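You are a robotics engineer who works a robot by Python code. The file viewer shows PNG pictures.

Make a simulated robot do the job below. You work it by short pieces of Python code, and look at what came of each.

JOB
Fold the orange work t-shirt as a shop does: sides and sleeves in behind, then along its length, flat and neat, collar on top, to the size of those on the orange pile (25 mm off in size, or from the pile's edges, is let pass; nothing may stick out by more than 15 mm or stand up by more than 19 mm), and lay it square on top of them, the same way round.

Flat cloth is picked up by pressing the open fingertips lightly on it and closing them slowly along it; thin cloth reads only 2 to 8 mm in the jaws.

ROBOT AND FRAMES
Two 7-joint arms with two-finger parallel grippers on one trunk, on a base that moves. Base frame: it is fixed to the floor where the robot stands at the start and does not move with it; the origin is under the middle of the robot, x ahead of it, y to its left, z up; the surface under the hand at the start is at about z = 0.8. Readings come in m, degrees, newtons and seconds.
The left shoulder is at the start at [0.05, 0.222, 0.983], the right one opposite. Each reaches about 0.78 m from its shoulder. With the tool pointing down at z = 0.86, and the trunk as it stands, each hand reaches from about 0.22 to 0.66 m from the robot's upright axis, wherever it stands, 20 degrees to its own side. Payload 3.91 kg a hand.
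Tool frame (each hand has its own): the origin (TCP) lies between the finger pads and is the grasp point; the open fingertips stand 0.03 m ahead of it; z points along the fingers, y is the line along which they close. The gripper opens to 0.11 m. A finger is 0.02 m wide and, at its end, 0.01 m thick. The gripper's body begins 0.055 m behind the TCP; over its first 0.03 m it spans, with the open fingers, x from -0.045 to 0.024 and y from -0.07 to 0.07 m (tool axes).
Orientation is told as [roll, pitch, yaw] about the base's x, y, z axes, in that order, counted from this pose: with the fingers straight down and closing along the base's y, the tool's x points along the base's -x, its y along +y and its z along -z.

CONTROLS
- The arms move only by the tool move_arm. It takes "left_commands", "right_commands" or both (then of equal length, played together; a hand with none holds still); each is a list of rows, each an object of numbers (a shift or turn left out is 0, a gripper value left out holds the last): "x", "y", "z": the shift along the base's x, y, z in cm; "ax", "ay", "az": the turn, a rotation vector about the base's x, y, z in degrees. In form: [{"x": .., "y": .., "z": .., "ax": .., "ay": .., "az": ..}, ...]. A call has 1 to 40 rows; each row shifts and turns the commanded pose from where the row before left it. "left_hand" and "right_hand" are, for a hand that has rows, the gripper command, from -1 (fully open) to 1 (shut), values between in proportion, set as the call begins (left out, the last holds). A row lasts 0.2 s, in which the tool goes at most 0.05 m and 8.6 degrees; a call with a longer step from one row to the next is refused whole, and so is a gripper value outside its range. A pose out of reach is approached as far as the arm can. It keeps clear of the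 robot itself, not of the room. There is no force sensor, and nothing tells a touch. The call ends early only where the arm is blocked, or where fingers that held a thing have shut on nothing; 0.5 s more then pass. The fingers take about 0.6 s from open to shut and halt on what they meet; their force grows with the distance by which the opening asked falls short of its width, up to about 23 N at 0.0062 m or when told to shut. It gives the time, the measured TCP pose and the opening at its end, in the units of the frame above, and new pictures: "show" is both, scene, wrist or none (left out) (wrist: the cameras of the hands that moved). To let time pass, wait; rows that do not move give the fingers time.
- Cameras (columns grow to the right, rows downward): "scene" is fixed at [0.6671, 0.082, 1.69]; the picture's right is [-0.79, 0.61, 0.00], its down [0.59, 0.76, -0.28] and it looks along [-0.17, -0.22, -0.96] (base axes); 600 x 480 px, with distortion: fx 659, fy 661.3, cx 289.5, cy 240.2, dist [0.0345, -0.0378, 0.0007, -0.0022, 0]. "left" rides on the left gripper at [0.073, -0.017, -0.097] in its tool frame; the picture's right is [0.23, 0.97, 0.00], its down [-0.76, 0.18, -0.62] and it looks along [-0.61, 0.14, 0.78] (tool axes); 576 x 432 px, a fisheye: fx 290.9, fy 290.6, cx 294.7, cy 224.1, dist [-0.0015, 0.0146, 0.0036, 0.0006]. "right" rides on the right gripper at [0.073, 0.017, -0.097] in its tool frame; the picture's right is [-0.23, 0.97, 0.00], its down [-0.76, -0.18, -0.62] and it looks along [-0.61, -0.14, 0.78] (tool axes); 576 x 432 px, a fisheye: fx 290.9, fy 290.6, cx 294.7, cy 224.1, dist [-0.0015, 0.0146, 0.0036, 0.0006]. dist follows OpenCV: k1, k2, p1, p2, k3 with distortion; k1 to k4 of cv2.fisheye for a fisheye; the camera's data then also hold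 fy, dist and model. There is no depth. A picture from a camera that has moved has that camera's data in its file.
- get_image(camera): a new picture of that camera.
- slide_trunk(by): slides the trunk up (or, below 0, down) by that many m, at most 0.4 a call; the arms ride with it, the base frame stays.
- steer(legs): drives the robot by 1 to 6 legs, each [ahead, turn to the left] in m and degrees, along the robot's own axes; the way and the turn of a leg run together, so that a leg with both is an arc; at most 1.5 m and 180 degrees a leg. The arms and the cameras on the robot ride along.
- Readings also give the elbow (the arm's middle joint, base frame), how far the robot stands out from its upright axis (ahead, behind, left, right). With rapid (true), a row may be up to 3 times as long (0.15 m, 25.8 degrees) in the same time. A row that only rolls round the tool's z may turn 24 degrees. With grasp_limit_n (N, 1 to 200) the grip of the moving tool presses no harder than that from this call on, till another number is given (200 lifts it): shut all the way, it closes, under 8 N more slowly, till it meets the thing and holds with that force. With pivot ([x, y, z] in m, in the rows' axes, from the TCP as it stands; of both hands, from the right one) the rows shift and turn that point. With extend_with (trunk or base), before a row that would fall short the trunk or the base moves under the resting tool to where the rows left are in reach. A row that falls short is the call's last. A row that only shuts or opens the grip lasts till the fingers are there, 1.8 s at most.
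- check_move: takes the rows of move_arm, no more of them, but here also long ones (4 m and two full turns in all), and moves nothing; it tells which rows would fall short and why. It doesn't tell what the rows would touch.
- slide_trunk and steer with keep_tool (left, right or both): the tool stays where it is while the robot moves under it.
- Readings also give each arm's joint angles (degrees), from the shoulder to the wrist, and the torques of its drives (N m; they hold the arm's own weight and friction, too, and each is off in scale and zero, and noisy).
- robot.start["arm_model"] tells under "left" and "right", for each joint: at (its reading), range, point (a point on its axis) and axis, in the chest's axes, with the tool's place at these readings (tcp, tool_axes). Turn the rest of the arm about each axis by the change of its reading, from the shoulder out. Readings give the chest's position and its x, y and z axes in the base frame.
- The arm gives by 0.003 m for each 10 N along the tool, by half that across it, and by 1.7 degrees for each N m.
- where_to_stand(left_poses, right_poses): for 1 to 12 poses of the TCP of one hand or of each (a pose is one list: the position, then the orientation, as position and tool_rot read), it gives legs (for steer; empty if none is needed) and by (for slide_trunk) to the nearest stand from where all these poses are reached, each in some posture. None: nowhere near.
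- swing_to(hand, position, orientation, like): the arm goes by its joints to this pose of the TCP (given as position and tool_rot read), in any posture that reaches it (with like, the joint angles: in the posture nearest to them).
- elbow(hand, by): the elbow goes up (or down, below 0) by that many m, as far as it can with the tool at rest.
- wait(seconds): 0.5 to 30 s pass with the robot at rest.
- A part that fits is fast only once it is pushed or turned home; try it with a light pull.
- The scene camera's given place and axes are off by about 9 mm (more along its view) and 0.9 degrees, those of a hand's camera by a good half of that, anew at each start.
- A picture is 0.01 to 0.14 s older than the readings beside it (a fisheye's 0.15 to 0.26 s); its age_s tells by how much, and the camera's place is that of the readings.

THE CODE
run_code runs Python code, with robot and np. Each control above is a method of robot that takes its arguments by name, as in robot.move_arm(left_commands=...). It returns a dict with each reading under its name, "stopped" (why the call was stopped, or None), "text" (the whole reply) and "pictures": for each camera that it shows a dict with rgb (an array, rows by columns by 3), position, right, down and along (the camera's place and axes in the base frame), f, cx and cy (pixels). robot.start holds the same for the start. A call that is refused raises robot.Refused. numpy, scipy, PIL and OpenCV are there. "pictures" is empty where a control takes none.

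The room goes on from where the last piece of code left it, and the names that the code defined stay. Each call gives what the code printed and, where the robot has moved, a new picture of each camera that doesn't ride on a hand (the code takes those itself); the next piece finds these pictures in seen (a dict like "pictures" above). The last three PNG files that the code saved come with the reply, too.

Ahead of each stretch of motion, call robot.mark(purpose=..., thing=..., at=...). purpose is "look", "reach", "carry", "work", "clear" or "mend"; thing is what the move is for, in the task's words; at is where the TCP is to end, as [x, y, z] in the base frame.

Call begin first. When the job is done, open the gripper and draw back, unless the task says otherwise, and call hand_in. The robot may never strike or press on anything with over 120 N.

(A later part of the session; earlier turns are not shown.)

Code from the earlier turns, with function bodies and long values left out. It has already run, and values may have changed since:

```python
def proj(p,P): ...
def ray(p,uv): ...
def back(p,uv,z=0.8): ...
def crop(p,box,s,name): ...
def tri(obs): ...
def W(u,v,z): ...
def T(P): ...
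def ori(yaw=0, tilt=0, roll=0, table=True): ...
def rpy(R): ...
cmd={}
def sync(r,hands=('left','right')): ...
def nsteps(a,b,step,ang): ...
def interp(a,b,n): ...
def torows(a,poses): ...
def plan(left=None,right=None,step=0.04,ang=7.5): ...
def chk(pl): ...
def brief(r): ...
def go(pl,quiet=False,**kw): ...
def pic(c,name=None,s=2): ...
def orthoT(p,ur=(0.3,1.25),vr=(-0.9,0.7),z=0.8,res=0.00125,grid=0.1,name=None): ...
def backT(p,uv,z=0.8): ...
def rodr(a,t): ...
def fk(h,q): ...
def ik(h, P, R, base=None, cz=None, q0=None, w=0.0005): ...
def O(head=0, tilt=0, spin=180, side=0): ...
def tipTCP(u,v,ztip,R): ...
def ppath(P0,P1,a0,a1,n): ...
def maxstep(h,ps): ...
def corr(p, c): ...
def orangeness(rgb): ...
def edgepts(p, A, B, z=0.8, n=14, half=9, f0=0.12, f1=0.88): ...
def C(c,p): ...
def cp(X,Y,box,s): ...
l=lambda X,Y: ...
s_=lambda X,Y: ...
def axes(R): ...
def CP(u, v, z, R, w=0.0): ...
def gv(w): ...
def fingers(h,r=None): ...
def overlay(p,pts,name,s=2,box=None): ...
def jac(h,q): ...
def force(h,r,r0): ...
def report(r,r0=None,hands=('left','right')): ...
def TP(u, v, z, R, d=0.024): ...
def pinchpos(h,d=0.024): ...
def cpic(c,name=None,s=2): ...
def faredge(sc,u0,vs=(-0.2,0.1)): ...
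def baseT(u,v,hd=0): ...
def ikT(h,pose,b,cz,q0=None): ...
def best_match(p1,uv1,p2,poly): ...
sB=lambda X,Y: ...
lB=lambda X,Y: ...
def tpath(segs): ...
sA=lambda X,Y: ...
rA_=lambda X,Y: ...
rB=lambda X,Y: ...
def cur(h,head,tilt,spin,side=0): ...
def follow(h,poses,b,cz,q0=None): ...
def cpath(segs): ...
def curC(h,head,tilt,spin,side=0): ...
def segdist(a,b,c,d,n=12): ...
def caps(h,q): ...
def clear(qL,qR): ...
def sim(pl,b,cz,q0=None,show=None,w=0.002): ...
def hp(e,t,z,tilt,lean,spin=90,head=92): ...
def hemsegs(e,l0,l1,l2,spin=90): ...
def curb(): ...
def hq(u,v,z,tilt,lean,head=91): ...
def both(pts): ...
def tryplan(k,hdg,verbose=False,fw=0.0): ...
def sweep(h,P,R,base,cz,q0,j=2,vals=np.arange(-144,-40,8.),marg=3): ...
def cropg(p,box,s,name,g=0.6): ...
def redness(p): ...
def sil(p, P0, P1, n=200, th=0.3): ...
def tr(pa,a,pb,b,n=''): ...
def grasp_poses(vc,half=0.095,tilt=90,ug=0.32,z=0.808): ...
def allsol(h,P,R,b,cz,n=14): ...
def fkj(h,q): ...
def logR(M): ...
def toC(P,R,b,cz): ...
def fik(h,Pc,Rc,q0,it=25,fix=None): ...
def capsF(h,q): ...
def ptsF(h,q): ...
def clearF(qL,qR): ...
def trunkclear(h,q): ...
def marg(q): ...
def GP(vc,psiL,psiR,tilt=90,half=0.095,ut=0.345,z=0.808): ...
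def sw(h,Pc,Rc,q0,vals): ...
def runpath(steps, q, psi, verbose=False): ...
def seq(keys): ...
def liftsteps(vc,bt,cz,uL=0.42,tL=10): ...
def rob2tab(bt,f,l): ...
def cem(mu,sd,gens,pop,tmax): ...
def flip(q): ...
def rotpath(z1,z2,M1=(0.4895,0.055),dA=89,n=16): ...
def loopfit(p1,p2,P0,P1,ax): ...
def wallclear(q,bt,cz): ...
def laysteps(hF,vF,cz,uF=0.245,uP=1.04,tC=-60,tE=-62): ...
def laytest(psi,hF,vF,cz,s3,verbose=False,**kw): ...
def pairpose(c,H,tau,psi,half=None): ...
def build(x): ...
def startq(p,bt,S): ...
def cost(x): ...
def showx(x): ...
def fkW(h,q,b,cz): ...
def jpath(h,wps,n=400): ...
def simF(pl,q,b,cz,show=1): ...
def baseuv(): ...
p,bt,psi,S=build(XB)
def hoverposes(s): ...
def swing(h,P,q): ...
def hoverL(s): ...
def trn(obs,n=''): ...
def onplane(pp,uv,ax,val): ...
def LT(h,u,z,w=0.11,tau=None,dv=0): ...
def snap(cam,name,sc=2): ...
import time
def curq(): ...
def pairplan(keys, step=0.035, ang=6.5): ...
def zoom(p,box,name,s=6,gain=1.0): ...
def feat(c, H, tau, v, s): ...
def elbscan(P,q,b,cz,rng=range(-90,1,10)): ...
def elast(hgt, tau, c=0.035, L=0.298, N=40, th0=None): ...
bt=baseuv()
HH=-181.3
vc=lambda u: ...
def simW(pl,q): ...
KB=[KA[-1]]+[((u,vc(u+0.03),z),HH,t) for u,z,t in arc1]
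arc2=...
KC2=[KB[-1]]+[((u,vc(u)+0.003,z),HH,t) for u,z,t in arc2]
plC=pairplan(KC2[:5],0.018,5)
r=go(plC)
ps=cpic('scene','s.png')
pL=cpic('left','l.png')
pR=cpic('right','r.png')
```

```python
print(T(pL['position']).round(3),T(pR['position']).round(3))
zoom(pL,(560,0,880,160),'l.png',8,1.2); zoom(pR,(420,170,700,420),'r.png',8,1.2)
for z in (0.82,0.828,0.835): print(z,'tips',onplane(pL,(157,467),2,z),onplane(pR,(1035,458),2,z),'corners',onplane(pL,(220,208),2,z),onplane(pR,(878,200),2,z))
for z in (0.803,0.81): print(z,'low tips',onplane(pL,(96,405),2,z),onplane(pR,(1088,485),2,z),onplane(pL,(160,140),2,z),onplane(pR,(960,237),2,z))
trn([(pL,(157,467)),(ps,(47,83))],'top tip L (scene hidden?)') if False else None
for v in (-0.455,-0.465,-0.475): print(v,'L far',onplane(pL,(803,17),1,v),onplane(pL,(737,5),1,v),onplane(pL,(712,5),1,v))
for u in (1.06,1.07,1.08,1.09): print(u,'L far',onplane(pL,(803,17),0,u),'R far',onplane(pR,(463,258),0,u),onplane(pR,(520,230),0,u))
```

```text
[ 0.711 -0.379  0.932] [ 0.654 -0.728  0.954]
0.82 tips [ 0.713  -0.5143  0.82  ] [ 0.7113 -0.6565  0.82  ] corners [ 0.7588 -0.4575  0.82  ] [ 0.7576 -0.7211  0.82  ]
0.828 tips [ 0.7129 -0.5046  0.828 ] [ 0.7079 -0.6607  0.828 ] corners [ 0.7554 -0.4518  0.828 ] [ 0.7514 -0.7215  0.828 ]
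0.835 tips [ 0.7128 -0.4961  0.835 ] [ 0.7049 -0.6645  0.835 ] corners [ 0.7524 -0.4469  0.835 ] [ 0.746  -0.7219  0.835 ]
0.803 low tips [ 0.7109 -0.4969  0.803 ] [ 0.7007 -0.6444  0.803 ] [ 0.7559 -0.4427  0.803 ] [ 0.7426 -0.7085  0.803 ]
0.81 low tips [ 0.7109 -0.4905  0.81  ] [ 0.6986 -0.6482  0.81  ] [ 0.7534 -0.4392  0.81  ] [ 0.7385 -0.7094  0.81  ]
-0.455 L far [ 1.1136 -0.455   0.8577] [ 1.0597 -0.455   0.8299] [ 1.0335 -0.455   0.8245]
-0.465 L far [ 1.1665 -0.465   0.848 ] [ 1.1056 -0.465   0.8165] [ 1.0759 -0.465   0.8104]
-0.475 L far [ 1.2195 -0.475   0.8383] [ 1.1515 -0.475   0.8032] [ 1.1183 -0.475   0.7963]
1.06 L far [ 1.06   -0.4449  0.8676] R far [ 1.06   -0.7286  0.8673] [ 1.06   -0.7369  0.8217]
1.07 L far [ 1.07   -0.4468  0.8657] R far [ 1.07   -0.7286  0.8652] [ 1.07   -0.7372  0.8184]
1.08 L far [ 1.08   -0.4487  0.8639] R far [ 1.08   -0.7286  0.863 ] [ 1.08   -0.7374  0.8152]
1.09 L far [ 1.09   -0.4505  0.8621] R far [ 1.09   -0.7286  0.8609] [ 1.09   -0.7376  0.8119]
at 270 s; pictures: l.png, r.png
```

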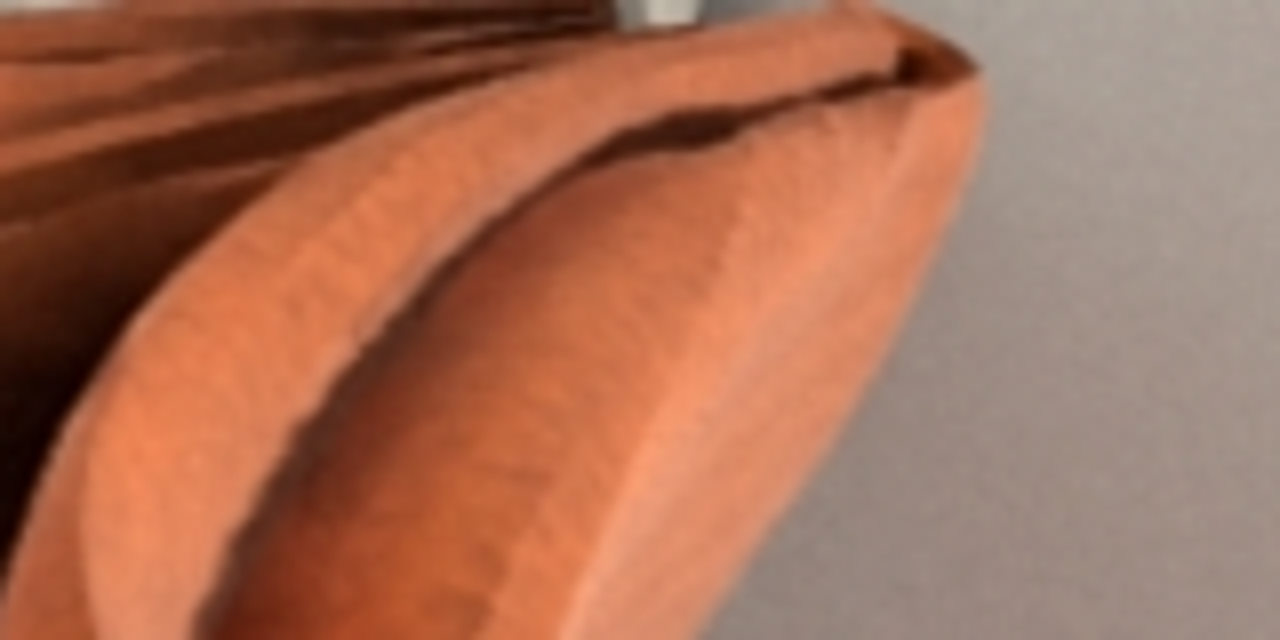

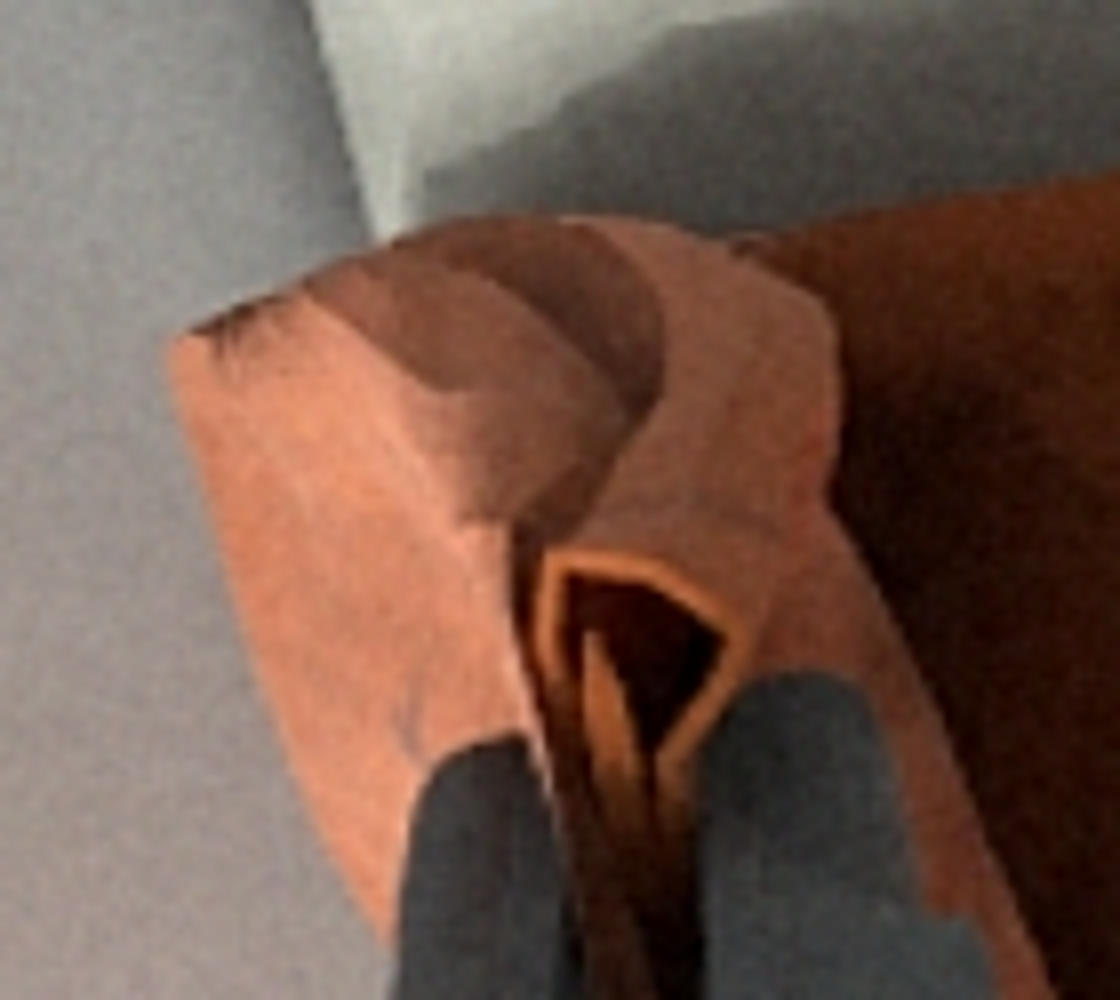

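```python
KD=[KC2[4],((0.766,-0.5845,0.879),HH,-62),((0.757,-0.5845,0.863),HH,-62)]
plD=pairplan(KD,0.012,5)
r=go(plD); report(r); print(np.round(wallclear(curq(),bt,curb()[1]),3),r['stands out'])
time.sleep(0.4)
ps=cpic('scene'); pL=cpic('left','l.png'); pR=cpic('right','r.png')
```

```text
t 271.7 stopped None base [0.1636, -0.4509, -14.8] chest z 1.1758
  left uvz [ 0.7449 -0.4737  0.8716] rot [63.7, -9.1, -117.7] w 0.006 q [55.9, 23.8, -91.9, 97.7, -9.4, -58.7, 6.8] tq [8.04, -1.69, 6.24, 3.77, -0.47, 0.28, -0.22]
  right uvz [ 0.7387 -0.6823  0.8726] rot [-62.8, 7.2, 66.6] w 0.0062 q [11.3, 17.7, -26.0, 104.1, -22.7, -59.1, -49.2] tq [7.81, 0.52, 2.65, 5.36, -0.68, 0.46, 0.03]
left err mm [0.3 0.3 0.7] w 0.006 F    right err mm [-0.7  1.2  1.4] w 0.0062 F    
[0.061 0.05 ] [0.57, 0.29, 0.38, 0.37]
at 272 s; pictures: scene, l.png, r.png
```

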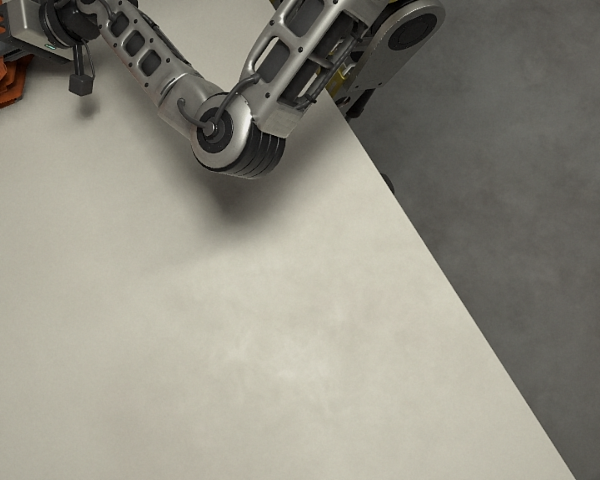

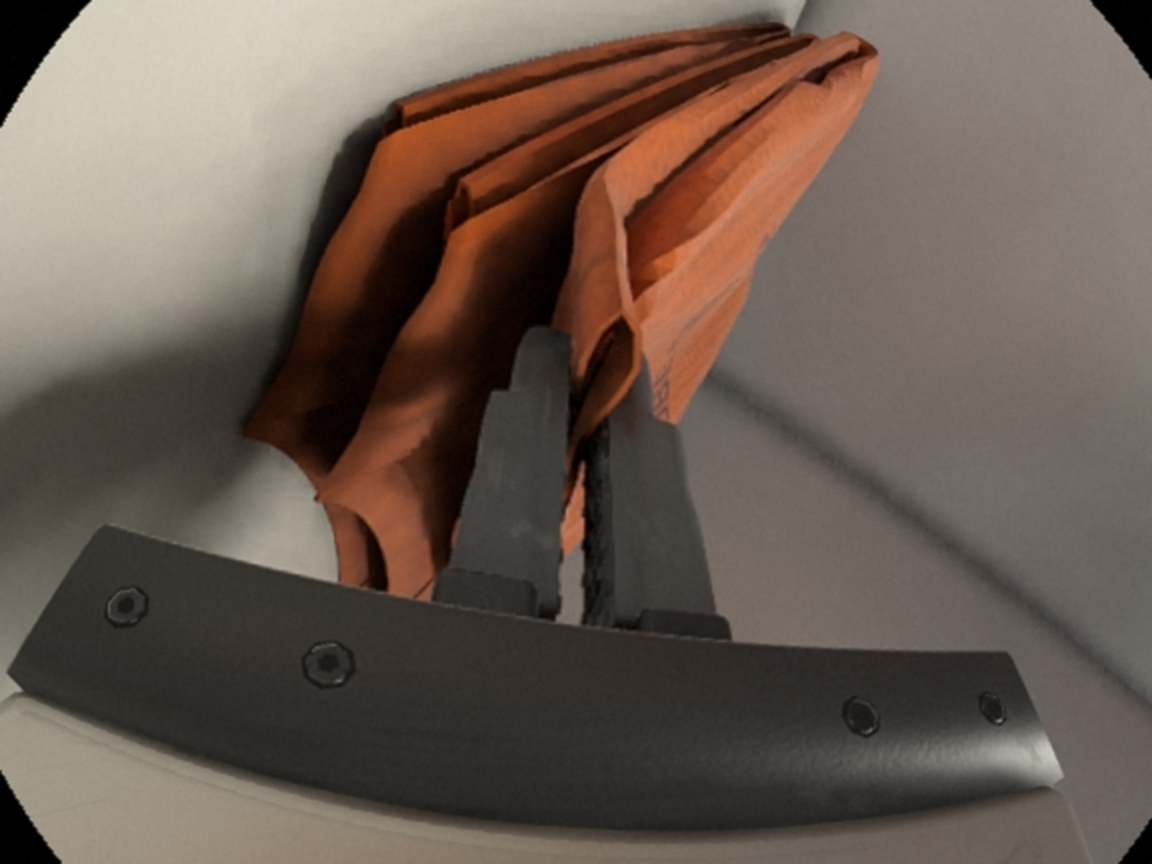

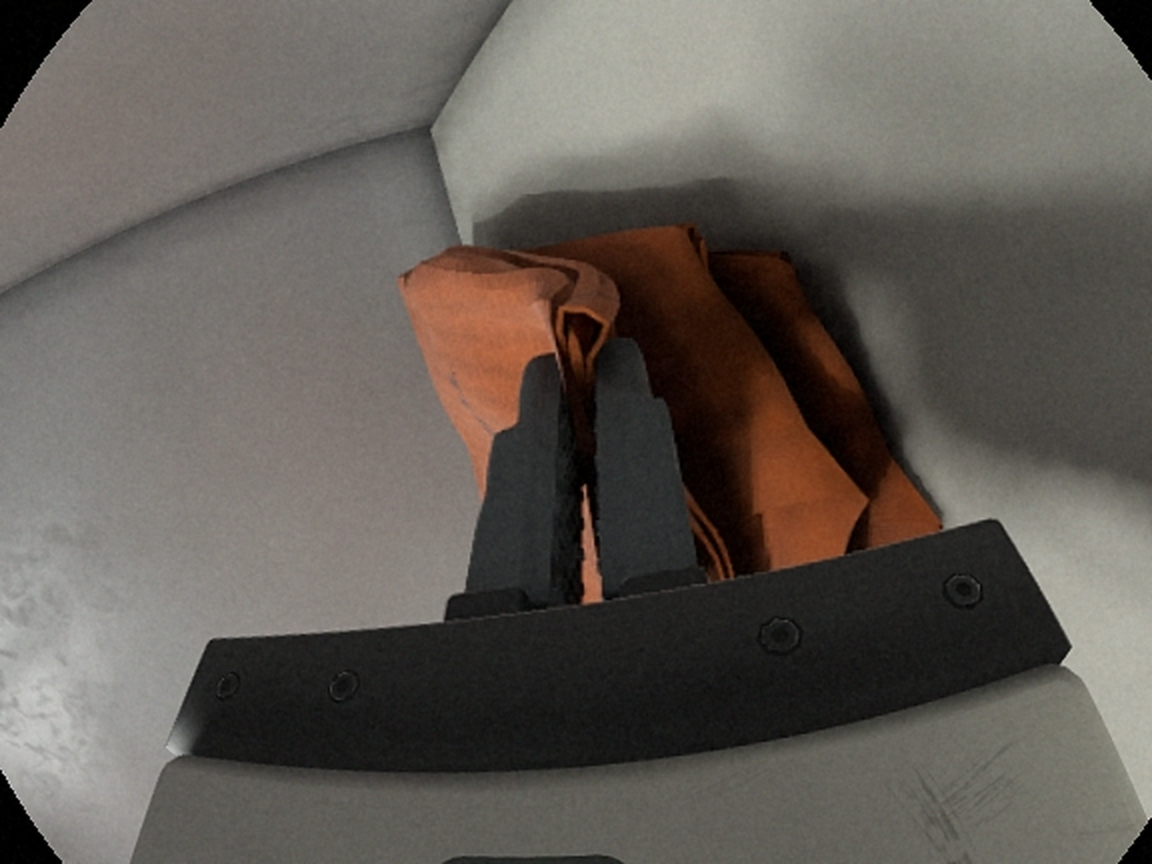

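```python
print(T(pL['position']).round(3),T(pR['position']).round(3))
zoom(pL,(660,0,920,180),'l.png',8,1.2); zoom(pR,(380,190,760,400),'r.png',6,1.3)
for u in (1.05,1.06,1.07,1.08,1.09): print(u,'L far',onplane(pL,(877,50),0,u),'pile top',onplane(pL,(812,37),0,u),'pile low',onplane(pL,(785,27),0,u),'R far',onplane(pR,(398,280),0,u))
print('tips',onplane(pL,(316,497),2,0.828),onplane(pR,(868,500),2,0.822))
pL1,pR1=pL,pR
```

```text
[ 0.687 -0.379  0.889] [ 0.63  -0.728  0.911]
1.05 L far [ 1.05   -0.4437  0.8684] pile top [ 1.05   -0.4556  0.8318] pile low [ 1.05   -0.4575  0.8149] R far [ 1.05   -0.7268  0.8708]
1.06 L far [ 1.06   -0.4455  0.8678] pile top [ 1.06   -0.4578  0.8302] pile low [ 1.06   -0.4597  0.8129] R far [ 1.06   -0.7267  0.8698]
1.07 L far [ 1.07   -0.4473  0.8673] pile top [ 1.07   -0.4599  0.8287] pile low [ 1.07   -0.4618  0.8109] R far [ 1.07   -0.7267  0.8689]
1.08 L far [ 1.08   -0.4491  0.8667] pile top [ 1.08   -0.462   0.8271] pile low [ 1.08   -0.464   0.8088] R far [ 1.08   -0.7267  0.8679]
1.09 L far [ 1.09   -0.4509  0.8661] pile top [ 1.09   -0.4641  0.8255] pile low [ 1.09   -0.4662  0.8068] R far [ 1.09   -0.7267  0.867 ]
tips [ 0.7108 -0.4992  0.828 ] [ 0.7087 -0.6578  0.822 ]
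at 272 s; pictures: l.png, r.png
```

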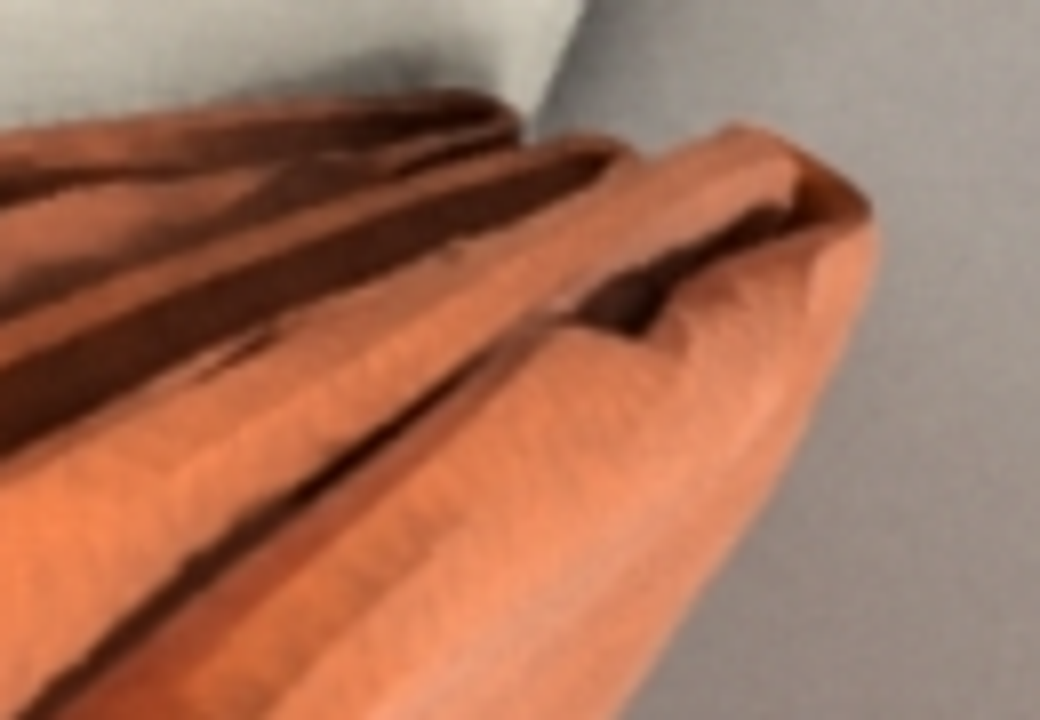

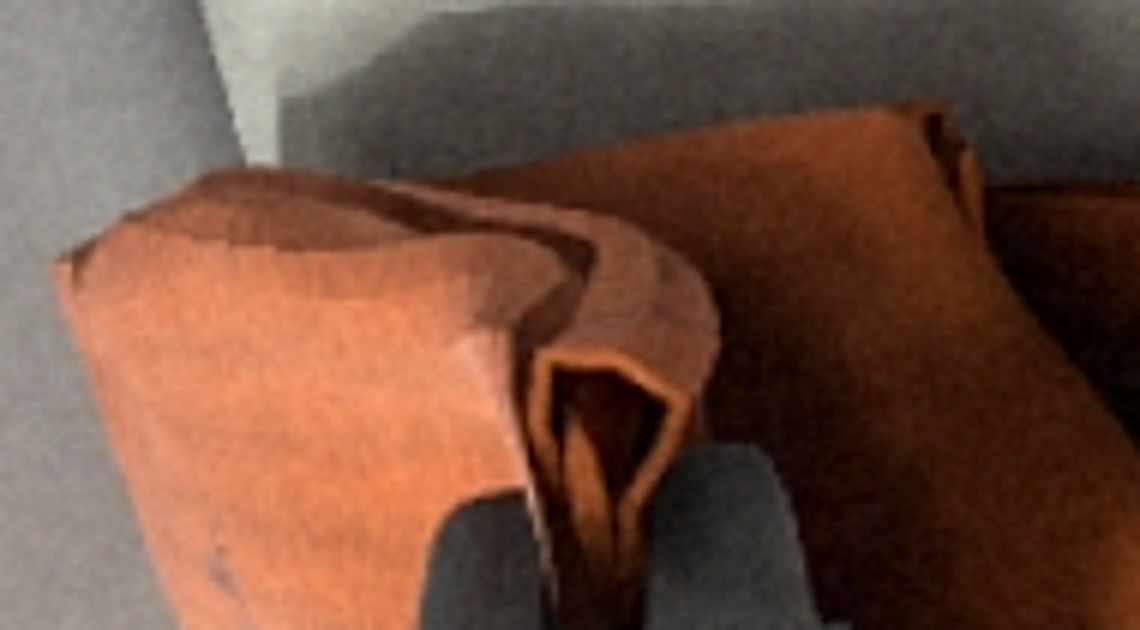

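```python
def back(h,d,up):
    P,R=cmd[h]; a=axes(R)[:,2].copy(); a[2]=0; a/=np.linalg.norm(a)
    return (P-d*a+np.array([0,0,up]),R)
wp={h:[back(h,0.035,0.006),back(h,0.065,0.018)] for h in ('left','right')}
plE=plan(left=wp['left'],right=wp['right'],step=[0.009,0.012]); chk(plE)
robot.mark(purpose='clear',thing='folded orange work t-shirt',at=list(map(float,plE['right'][-1][0])))
r=go({h:[cmd[h]] for h in ('left','right')},left_hand=gv(0.032),right_hand=gv(0.032),quiet=True); report(r)
r=go(plE); report(r); print(np.round(wallclear(curq(),bt,curb()[1]),3),r['stands out'])
time.sleep(0.4)
ps=cpic('scene'); pL=cpic('left','l.png'); pR=cpic('right','r.png')
```

```text
7 rows: every row is in reach
left err mm [0.8 0.2 2.9] w 0.0312 F    right err mm [-0.3  1.2  2.1] w 0.0317 F    
t 274.4 stopped None base [0.1636, -0.4509, -14.8] chest z 1.1751
  left uvz [ 0.6855 -0.447   0.889 ] rot [63.7, -9.1, -117.7] w 0.032 q [53.8, 30.6, -93.6, 114.0, -12.2, -68.6, 6.9] tq [7.12, -1.0, 5.86, 4.11, -0.65, 0.32, -0.11]
  right uvz [ 0.6768 -0.6623  0.8901] rot [-62.8, 7.2, 66.6] w 0.0322 q [2.2, 18.9, -27.3, 118.8, -26.7, -66.2, -49.3] tq [6.88, 0.43, 2.56, 5.5, -0.69, 0.6, -0.1]
left err mm [0.4 0.8 0.1] w 0.032 F    right err mm [-0.9  0.8  0.9] w 0.0322 F    
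[0.06  0.066] [0.51, 0.29, 0.41, 0.38]
at 274 s; pictures: scene, l.png, r.png
```

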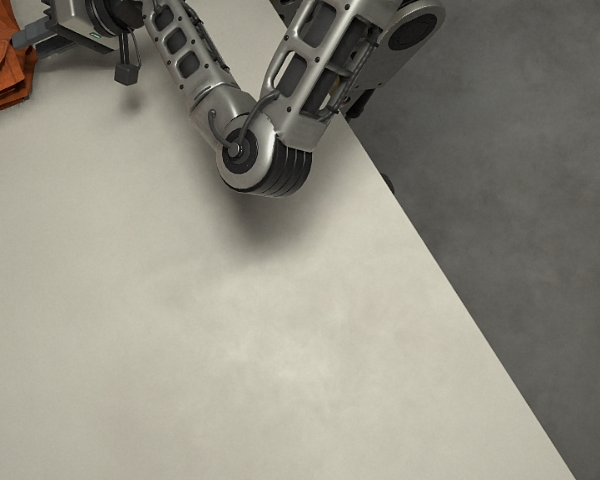

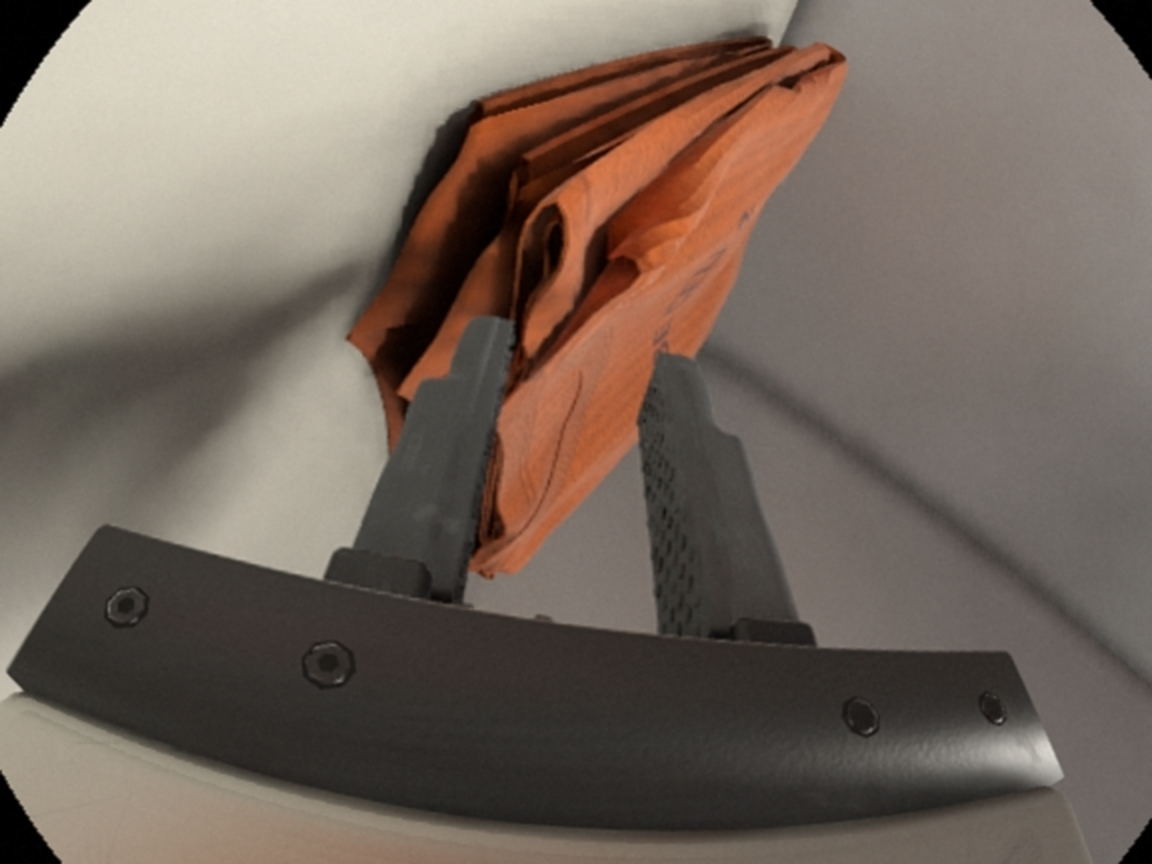

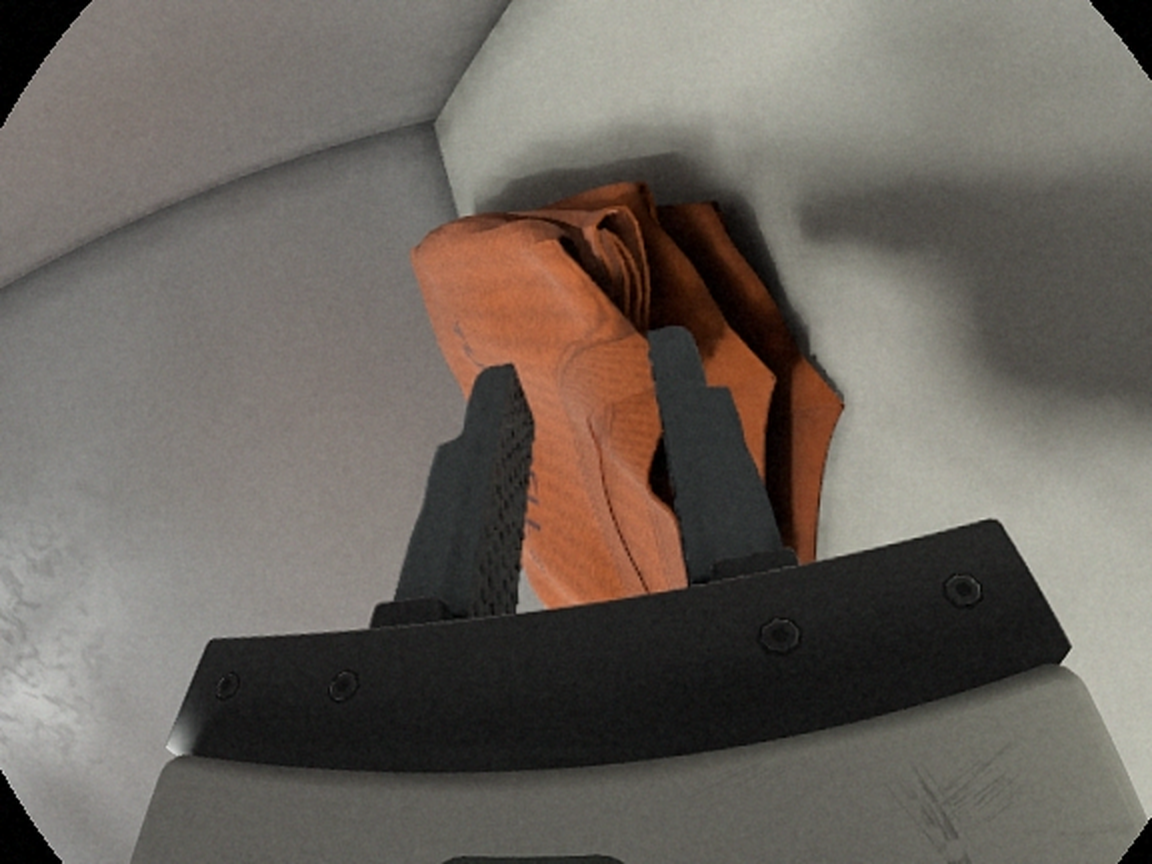

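```python
pL2,pR2=pL,pR
print(T(pL['position']).round(3),T(pR['position']).round(3))
zoom(pL,(420,20,880,400),'l.png',5,1.15); zoom(pR,(390,160,860,620),'r.png',4,1.2)
ps=cpic('scene'); zoom(ps,(0,0,200,240),'s.png',8,1.3)
```

```text
[ 0.628 -0.352  0.906] [ 0.568 -0.708  0.929]
at 274 s; pictures: l.png, r.png, s.png
```

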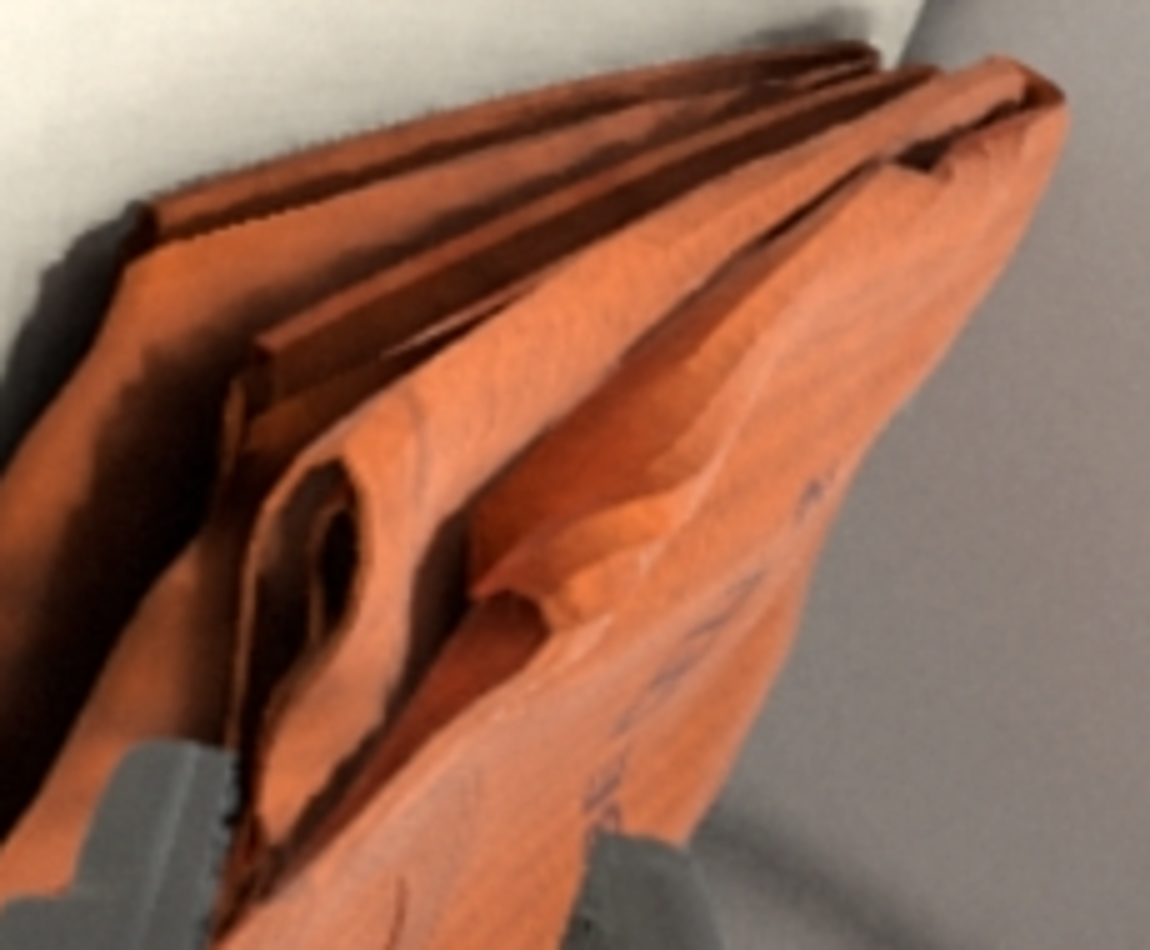

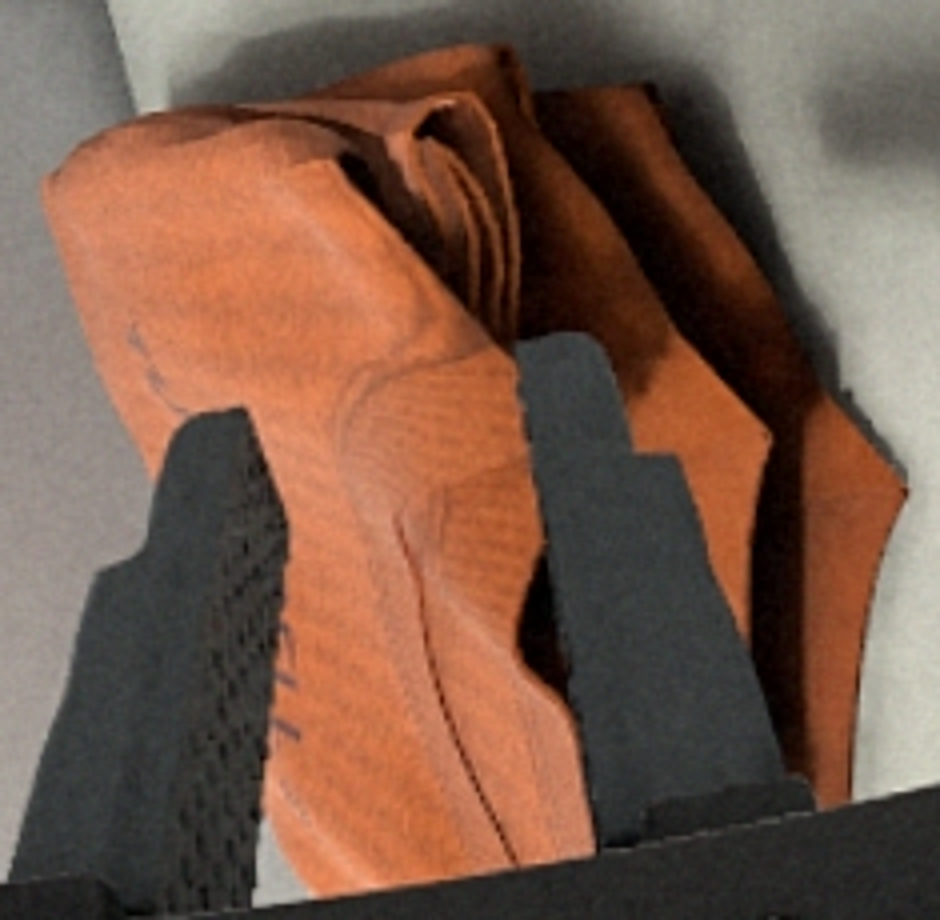

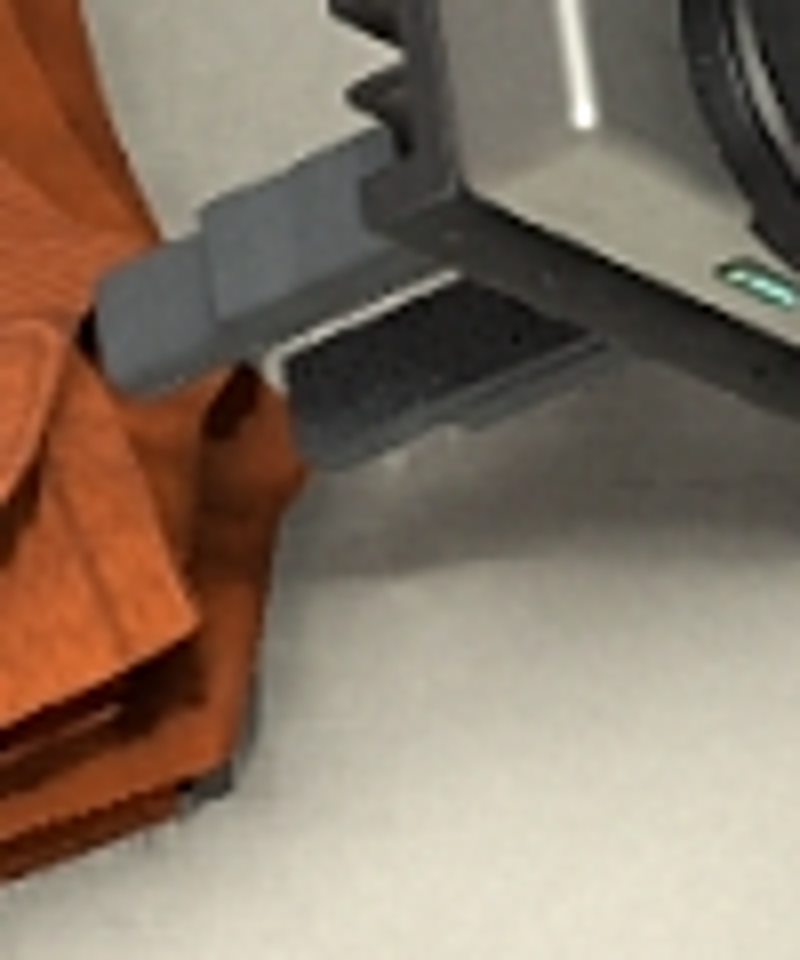

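```python
def camat(p,h,pose):
    # camera of hand h if the TCP were at pose (from picture p taken at cmd[h])
    D=pose[1]*cmd[h][1].inv(); q=dict(p)
    q['position']=pose[0]+D.apply(p['position']-cmd[h][0])
    for k in ('right','down','along'): q[k]=D.apply(p[k])
    return q
corn=np.array([W(u,v,0.85) for u,v in ((0.74,-0.44),(1.08,-0.44),(1.08,-0.74),(0.74,-0.73),(0.71,-0.58))])
for c,tau,half in (((0.80,-0.585,1.05),-30,0.12),((0.82,-0.585,1.08),-25,0.12),((0.82,-0.585,1.05),-30,0.08),((0.80,-0.585,1.10),-30,0.08)):
    P=pairpose(c,HH,tau,psi,half); print(c,tau,half)
    for h,p in (('left',pL),('right',pR)):
        qc=camat(p,h,P[h]); qq,e=fik(h,*toC(*P[h],*curb()),curq()[h],60)
        print('  ',h,T(qc['position']).round(2),(proj(qc,corn)*2).round().astype(int).tolist(),qq.astype(int),round(e,4))
```

```text
(0.8, -0.585, 1.05) -30 0.12
   left [ 0.76 -0.36  1.11] [[239, 24], [840, 37], [699, 330], [329, 420], [235, 284]] [ 85  23 -75  88  66 -72 -25] 0.0
   right [ 0.72 -0.75  1.16] [[906, 645], [531, 583], [426, 274], [893, 197], [965, 470]] [  55    9  -19   89    5 -112  -78] 0.0
(0.82, -0.585, 1.08) -25 0.12
   left [ 0.78 -0.36  1.15] [[242, 3], [832, 33], [694, 326], [321, 384], [234, 243]] [ 89  19 -73  76  75 -76 -33] 0.0
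   right [ 0.75 -0.75  1.19] [[912, 611], [536, 579], [432, 271], [896, 192], [964, 439]] [  66   10  -24   75   11 -114  -77] 0.0002
(0.82, -0.585, 1.05) -30 0.08
   left [ 0.77 -0.4   1.11] [[177, -61], [845, -22], [696, 305], [293, 395], [182, 238]] [ 85  15 -75  77  65 -71 -28] 0.0001
   right [ 0.74 -0.71  1.16] [[940, 605], [535, 553], [428, 220], [919, 112], [1004, 404]] [  58    3  -21   82    0 -110  -76] 0.0001
(0.8, -0.585, 1.1) -30 0.08
   left [ 0.75 -0.4   1.16] [[235, -87], [813, -42], [686, 265], [309, 337], [219, 177]] [ 89  15 -70  81  66 -78 -26] 0.0
   right [ 0.72 -0.71  1.21] [[919, 558], [550, 521], [456, 216], [887, 123], [966, 372]] [  73   19  -43   85   31 -113  -57] 0.0
at 274 s; pictures: none, as the robot has not moved
```

```python
P=pairpose((0.79,-0.582,1.05),HH,-32,psi,0.122)
wp={h:[(cmd[h][0]+W(-0.004,0,0.04)-W(0,0,0),cmd[h][1]),P[h]] for h in P}
plF=plan(left=wp['left'],right=wp['right'],step=[0.025,0.04]); chk(plF); simW(plF,curq())
robot.mark(purpose='look',thing='folded orange work t-shirt on the pile',at=list(map(float,plF['right'][-1][0])))
r=go(plF); report(r); print(np.round(wallclear(curq(),bt,curb()[1]),3),r['stands out'])
time.sleep(0.4)
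ps=cpic('scene'); pL=cpic('left','l.png'); pR=cpic('right','r.png'); ps3,pL3,pR3=ps,pL,pR
```

```text
7 rows: every row is in reach
0 L [55, 31, -92, 117, -9, -71, 5] R [3, 19, -27, 122, -24, -69, -51] {'left': 0, 'right': 0} [0.059 0.065]
1 L [57, 31, -91, 120, -6, -73, 3] R [4, 18, -26, 125, -23, -73, -53] {'left': 0, 'right': 0} [0.058 0.061]
2 L [62, 31, -86, 119, 8, -72, 0] R [14, 17, -24, 123, -14, -84, -61] {'left': 0, 'right': 0} [0.061 0.049]
3 L [68, 31, -82, 116, 23, -71, -5] R [23, 15, -22, 119, -7, -93, -67] {'left': 0, 'right': 0} [0.066 0.063]
4 L [73, 30, -78, 110, 38, -71, -10] R [33, 13, -20, 112, -2, -102, -71] {'left': 0, 'right': 0} [0.071 0.088]
5 L [78, 28, -75, 103, 50, -71, -17] R [43, 11, -19, 104, 0, -108, -75] {'left': 0, 'right': 0} [0.076 0.119]
6 L [82, 25, -72, 93, 62, -74, -24] R [52, 9, -18, 93, 3, -113, -78] {'left': 0, 'right': 0} [0.08  0.157]
t 276.4 stopped None base [0.1636, -0.4509, -14.8] chest z 1.1753
  left uvz [ 0.7841 -0.4527  1.0651] rot [33.6, -16.7, -110.7] w 0.032 q [83.2, 25.0, -73.1, 92.6, 62.3, -74.1, -24.5] tq [9.75, 0.15, 6.98, 1.23, -0.34, 0.8, -0.08]
  right uvz [ 0.7777 -0.6983  1.0658] rot [-32.7, 12.5, 72.0] w 0.0322 q [53.3, 9.9, -18.6, 93.0, 3.8, -112.9, -78.6] tq [12.46, 0.51, 2.37, 4.14, -0.47, 0.54, 0.04]
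left err mm [0.2 0.9 0.8] w 0.032 F    right err mm [-0.5  0.8  1.1] w 0.0322 F    
[0.079 0.16 ] [0.62, 0.29, 0.4, 0.33]
at 276 s; pictures: scene, l.png, r.png
```

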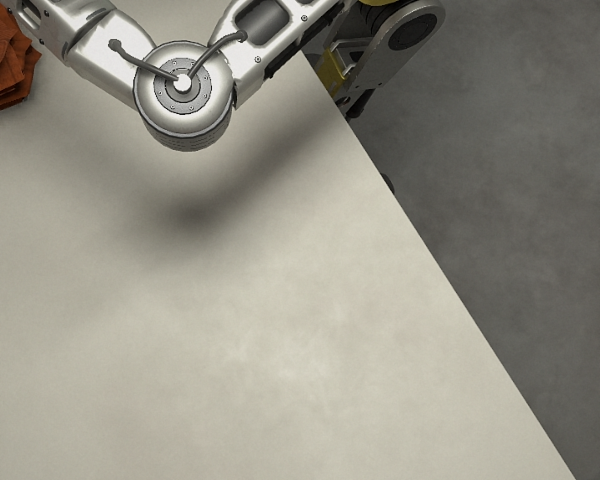

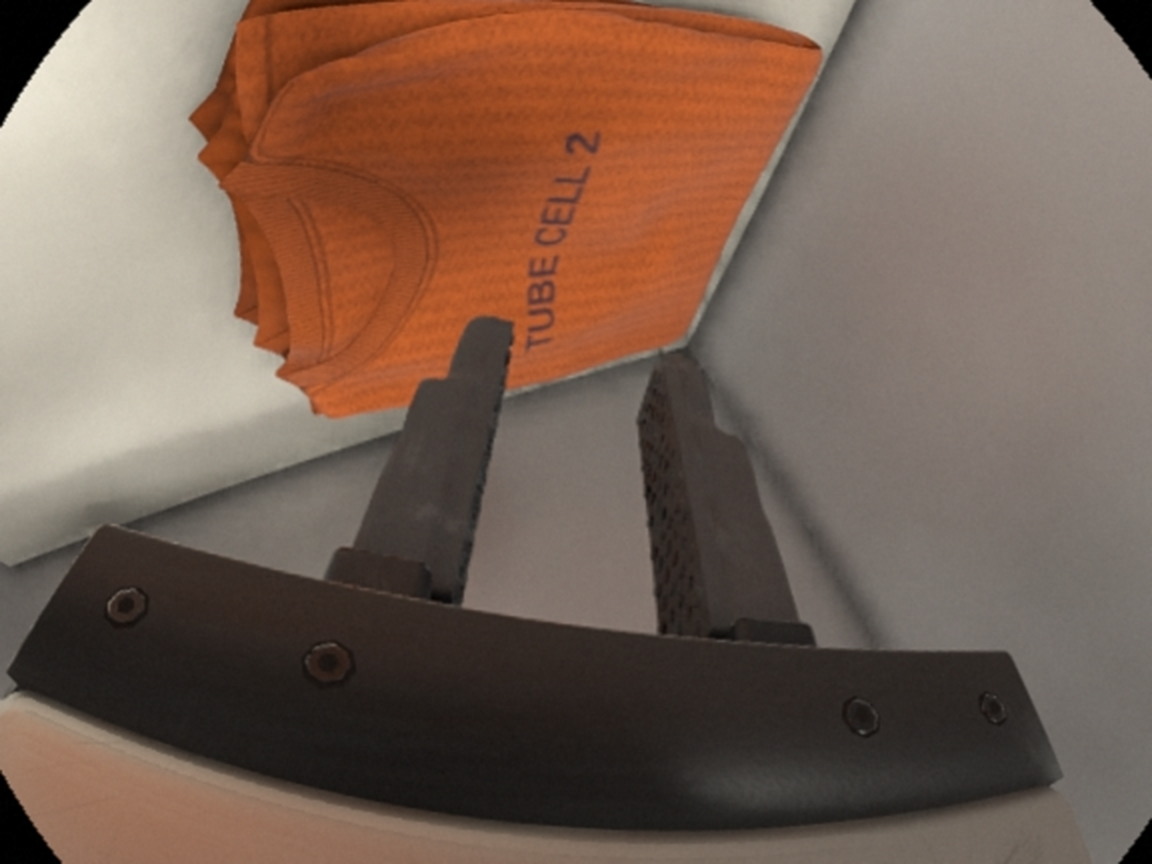

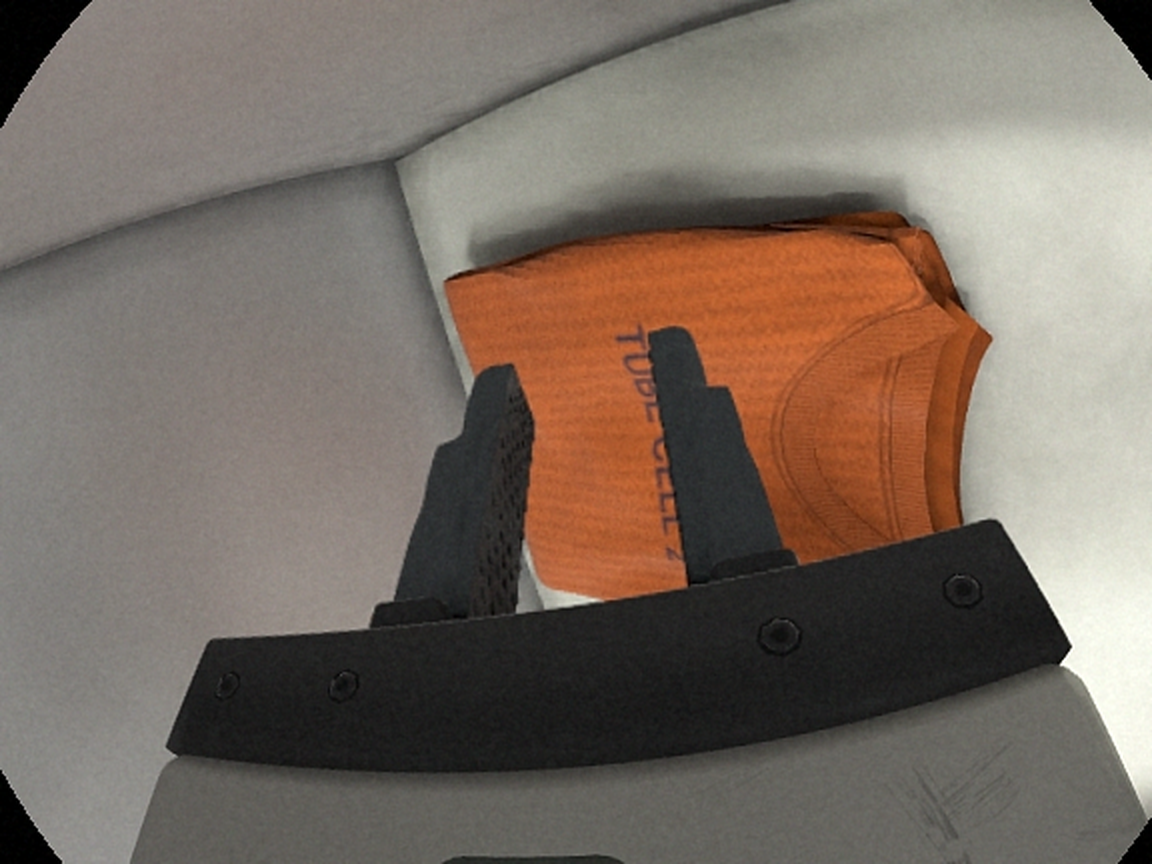

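```python
print(T(pL['position']).round(3),T(pR['position']).round(3))
orthoT(pL,(0.68,1.12),(-0.78,-0.40),0.855,0.00045,0.02,'a.png')
orthoT(pR,(0.68,1.12),(-0.78,-0.40),0.855,0.00045,0.02,'b.png')
zoom(pL,(170,0,530,280),'l.png',7,1.3)
```

```text
[ 0.743 -0.358  1.11 ] [ 0.703 -0.745  1.153]
at 276 s; pictures: a.png, b.png, l.png
```

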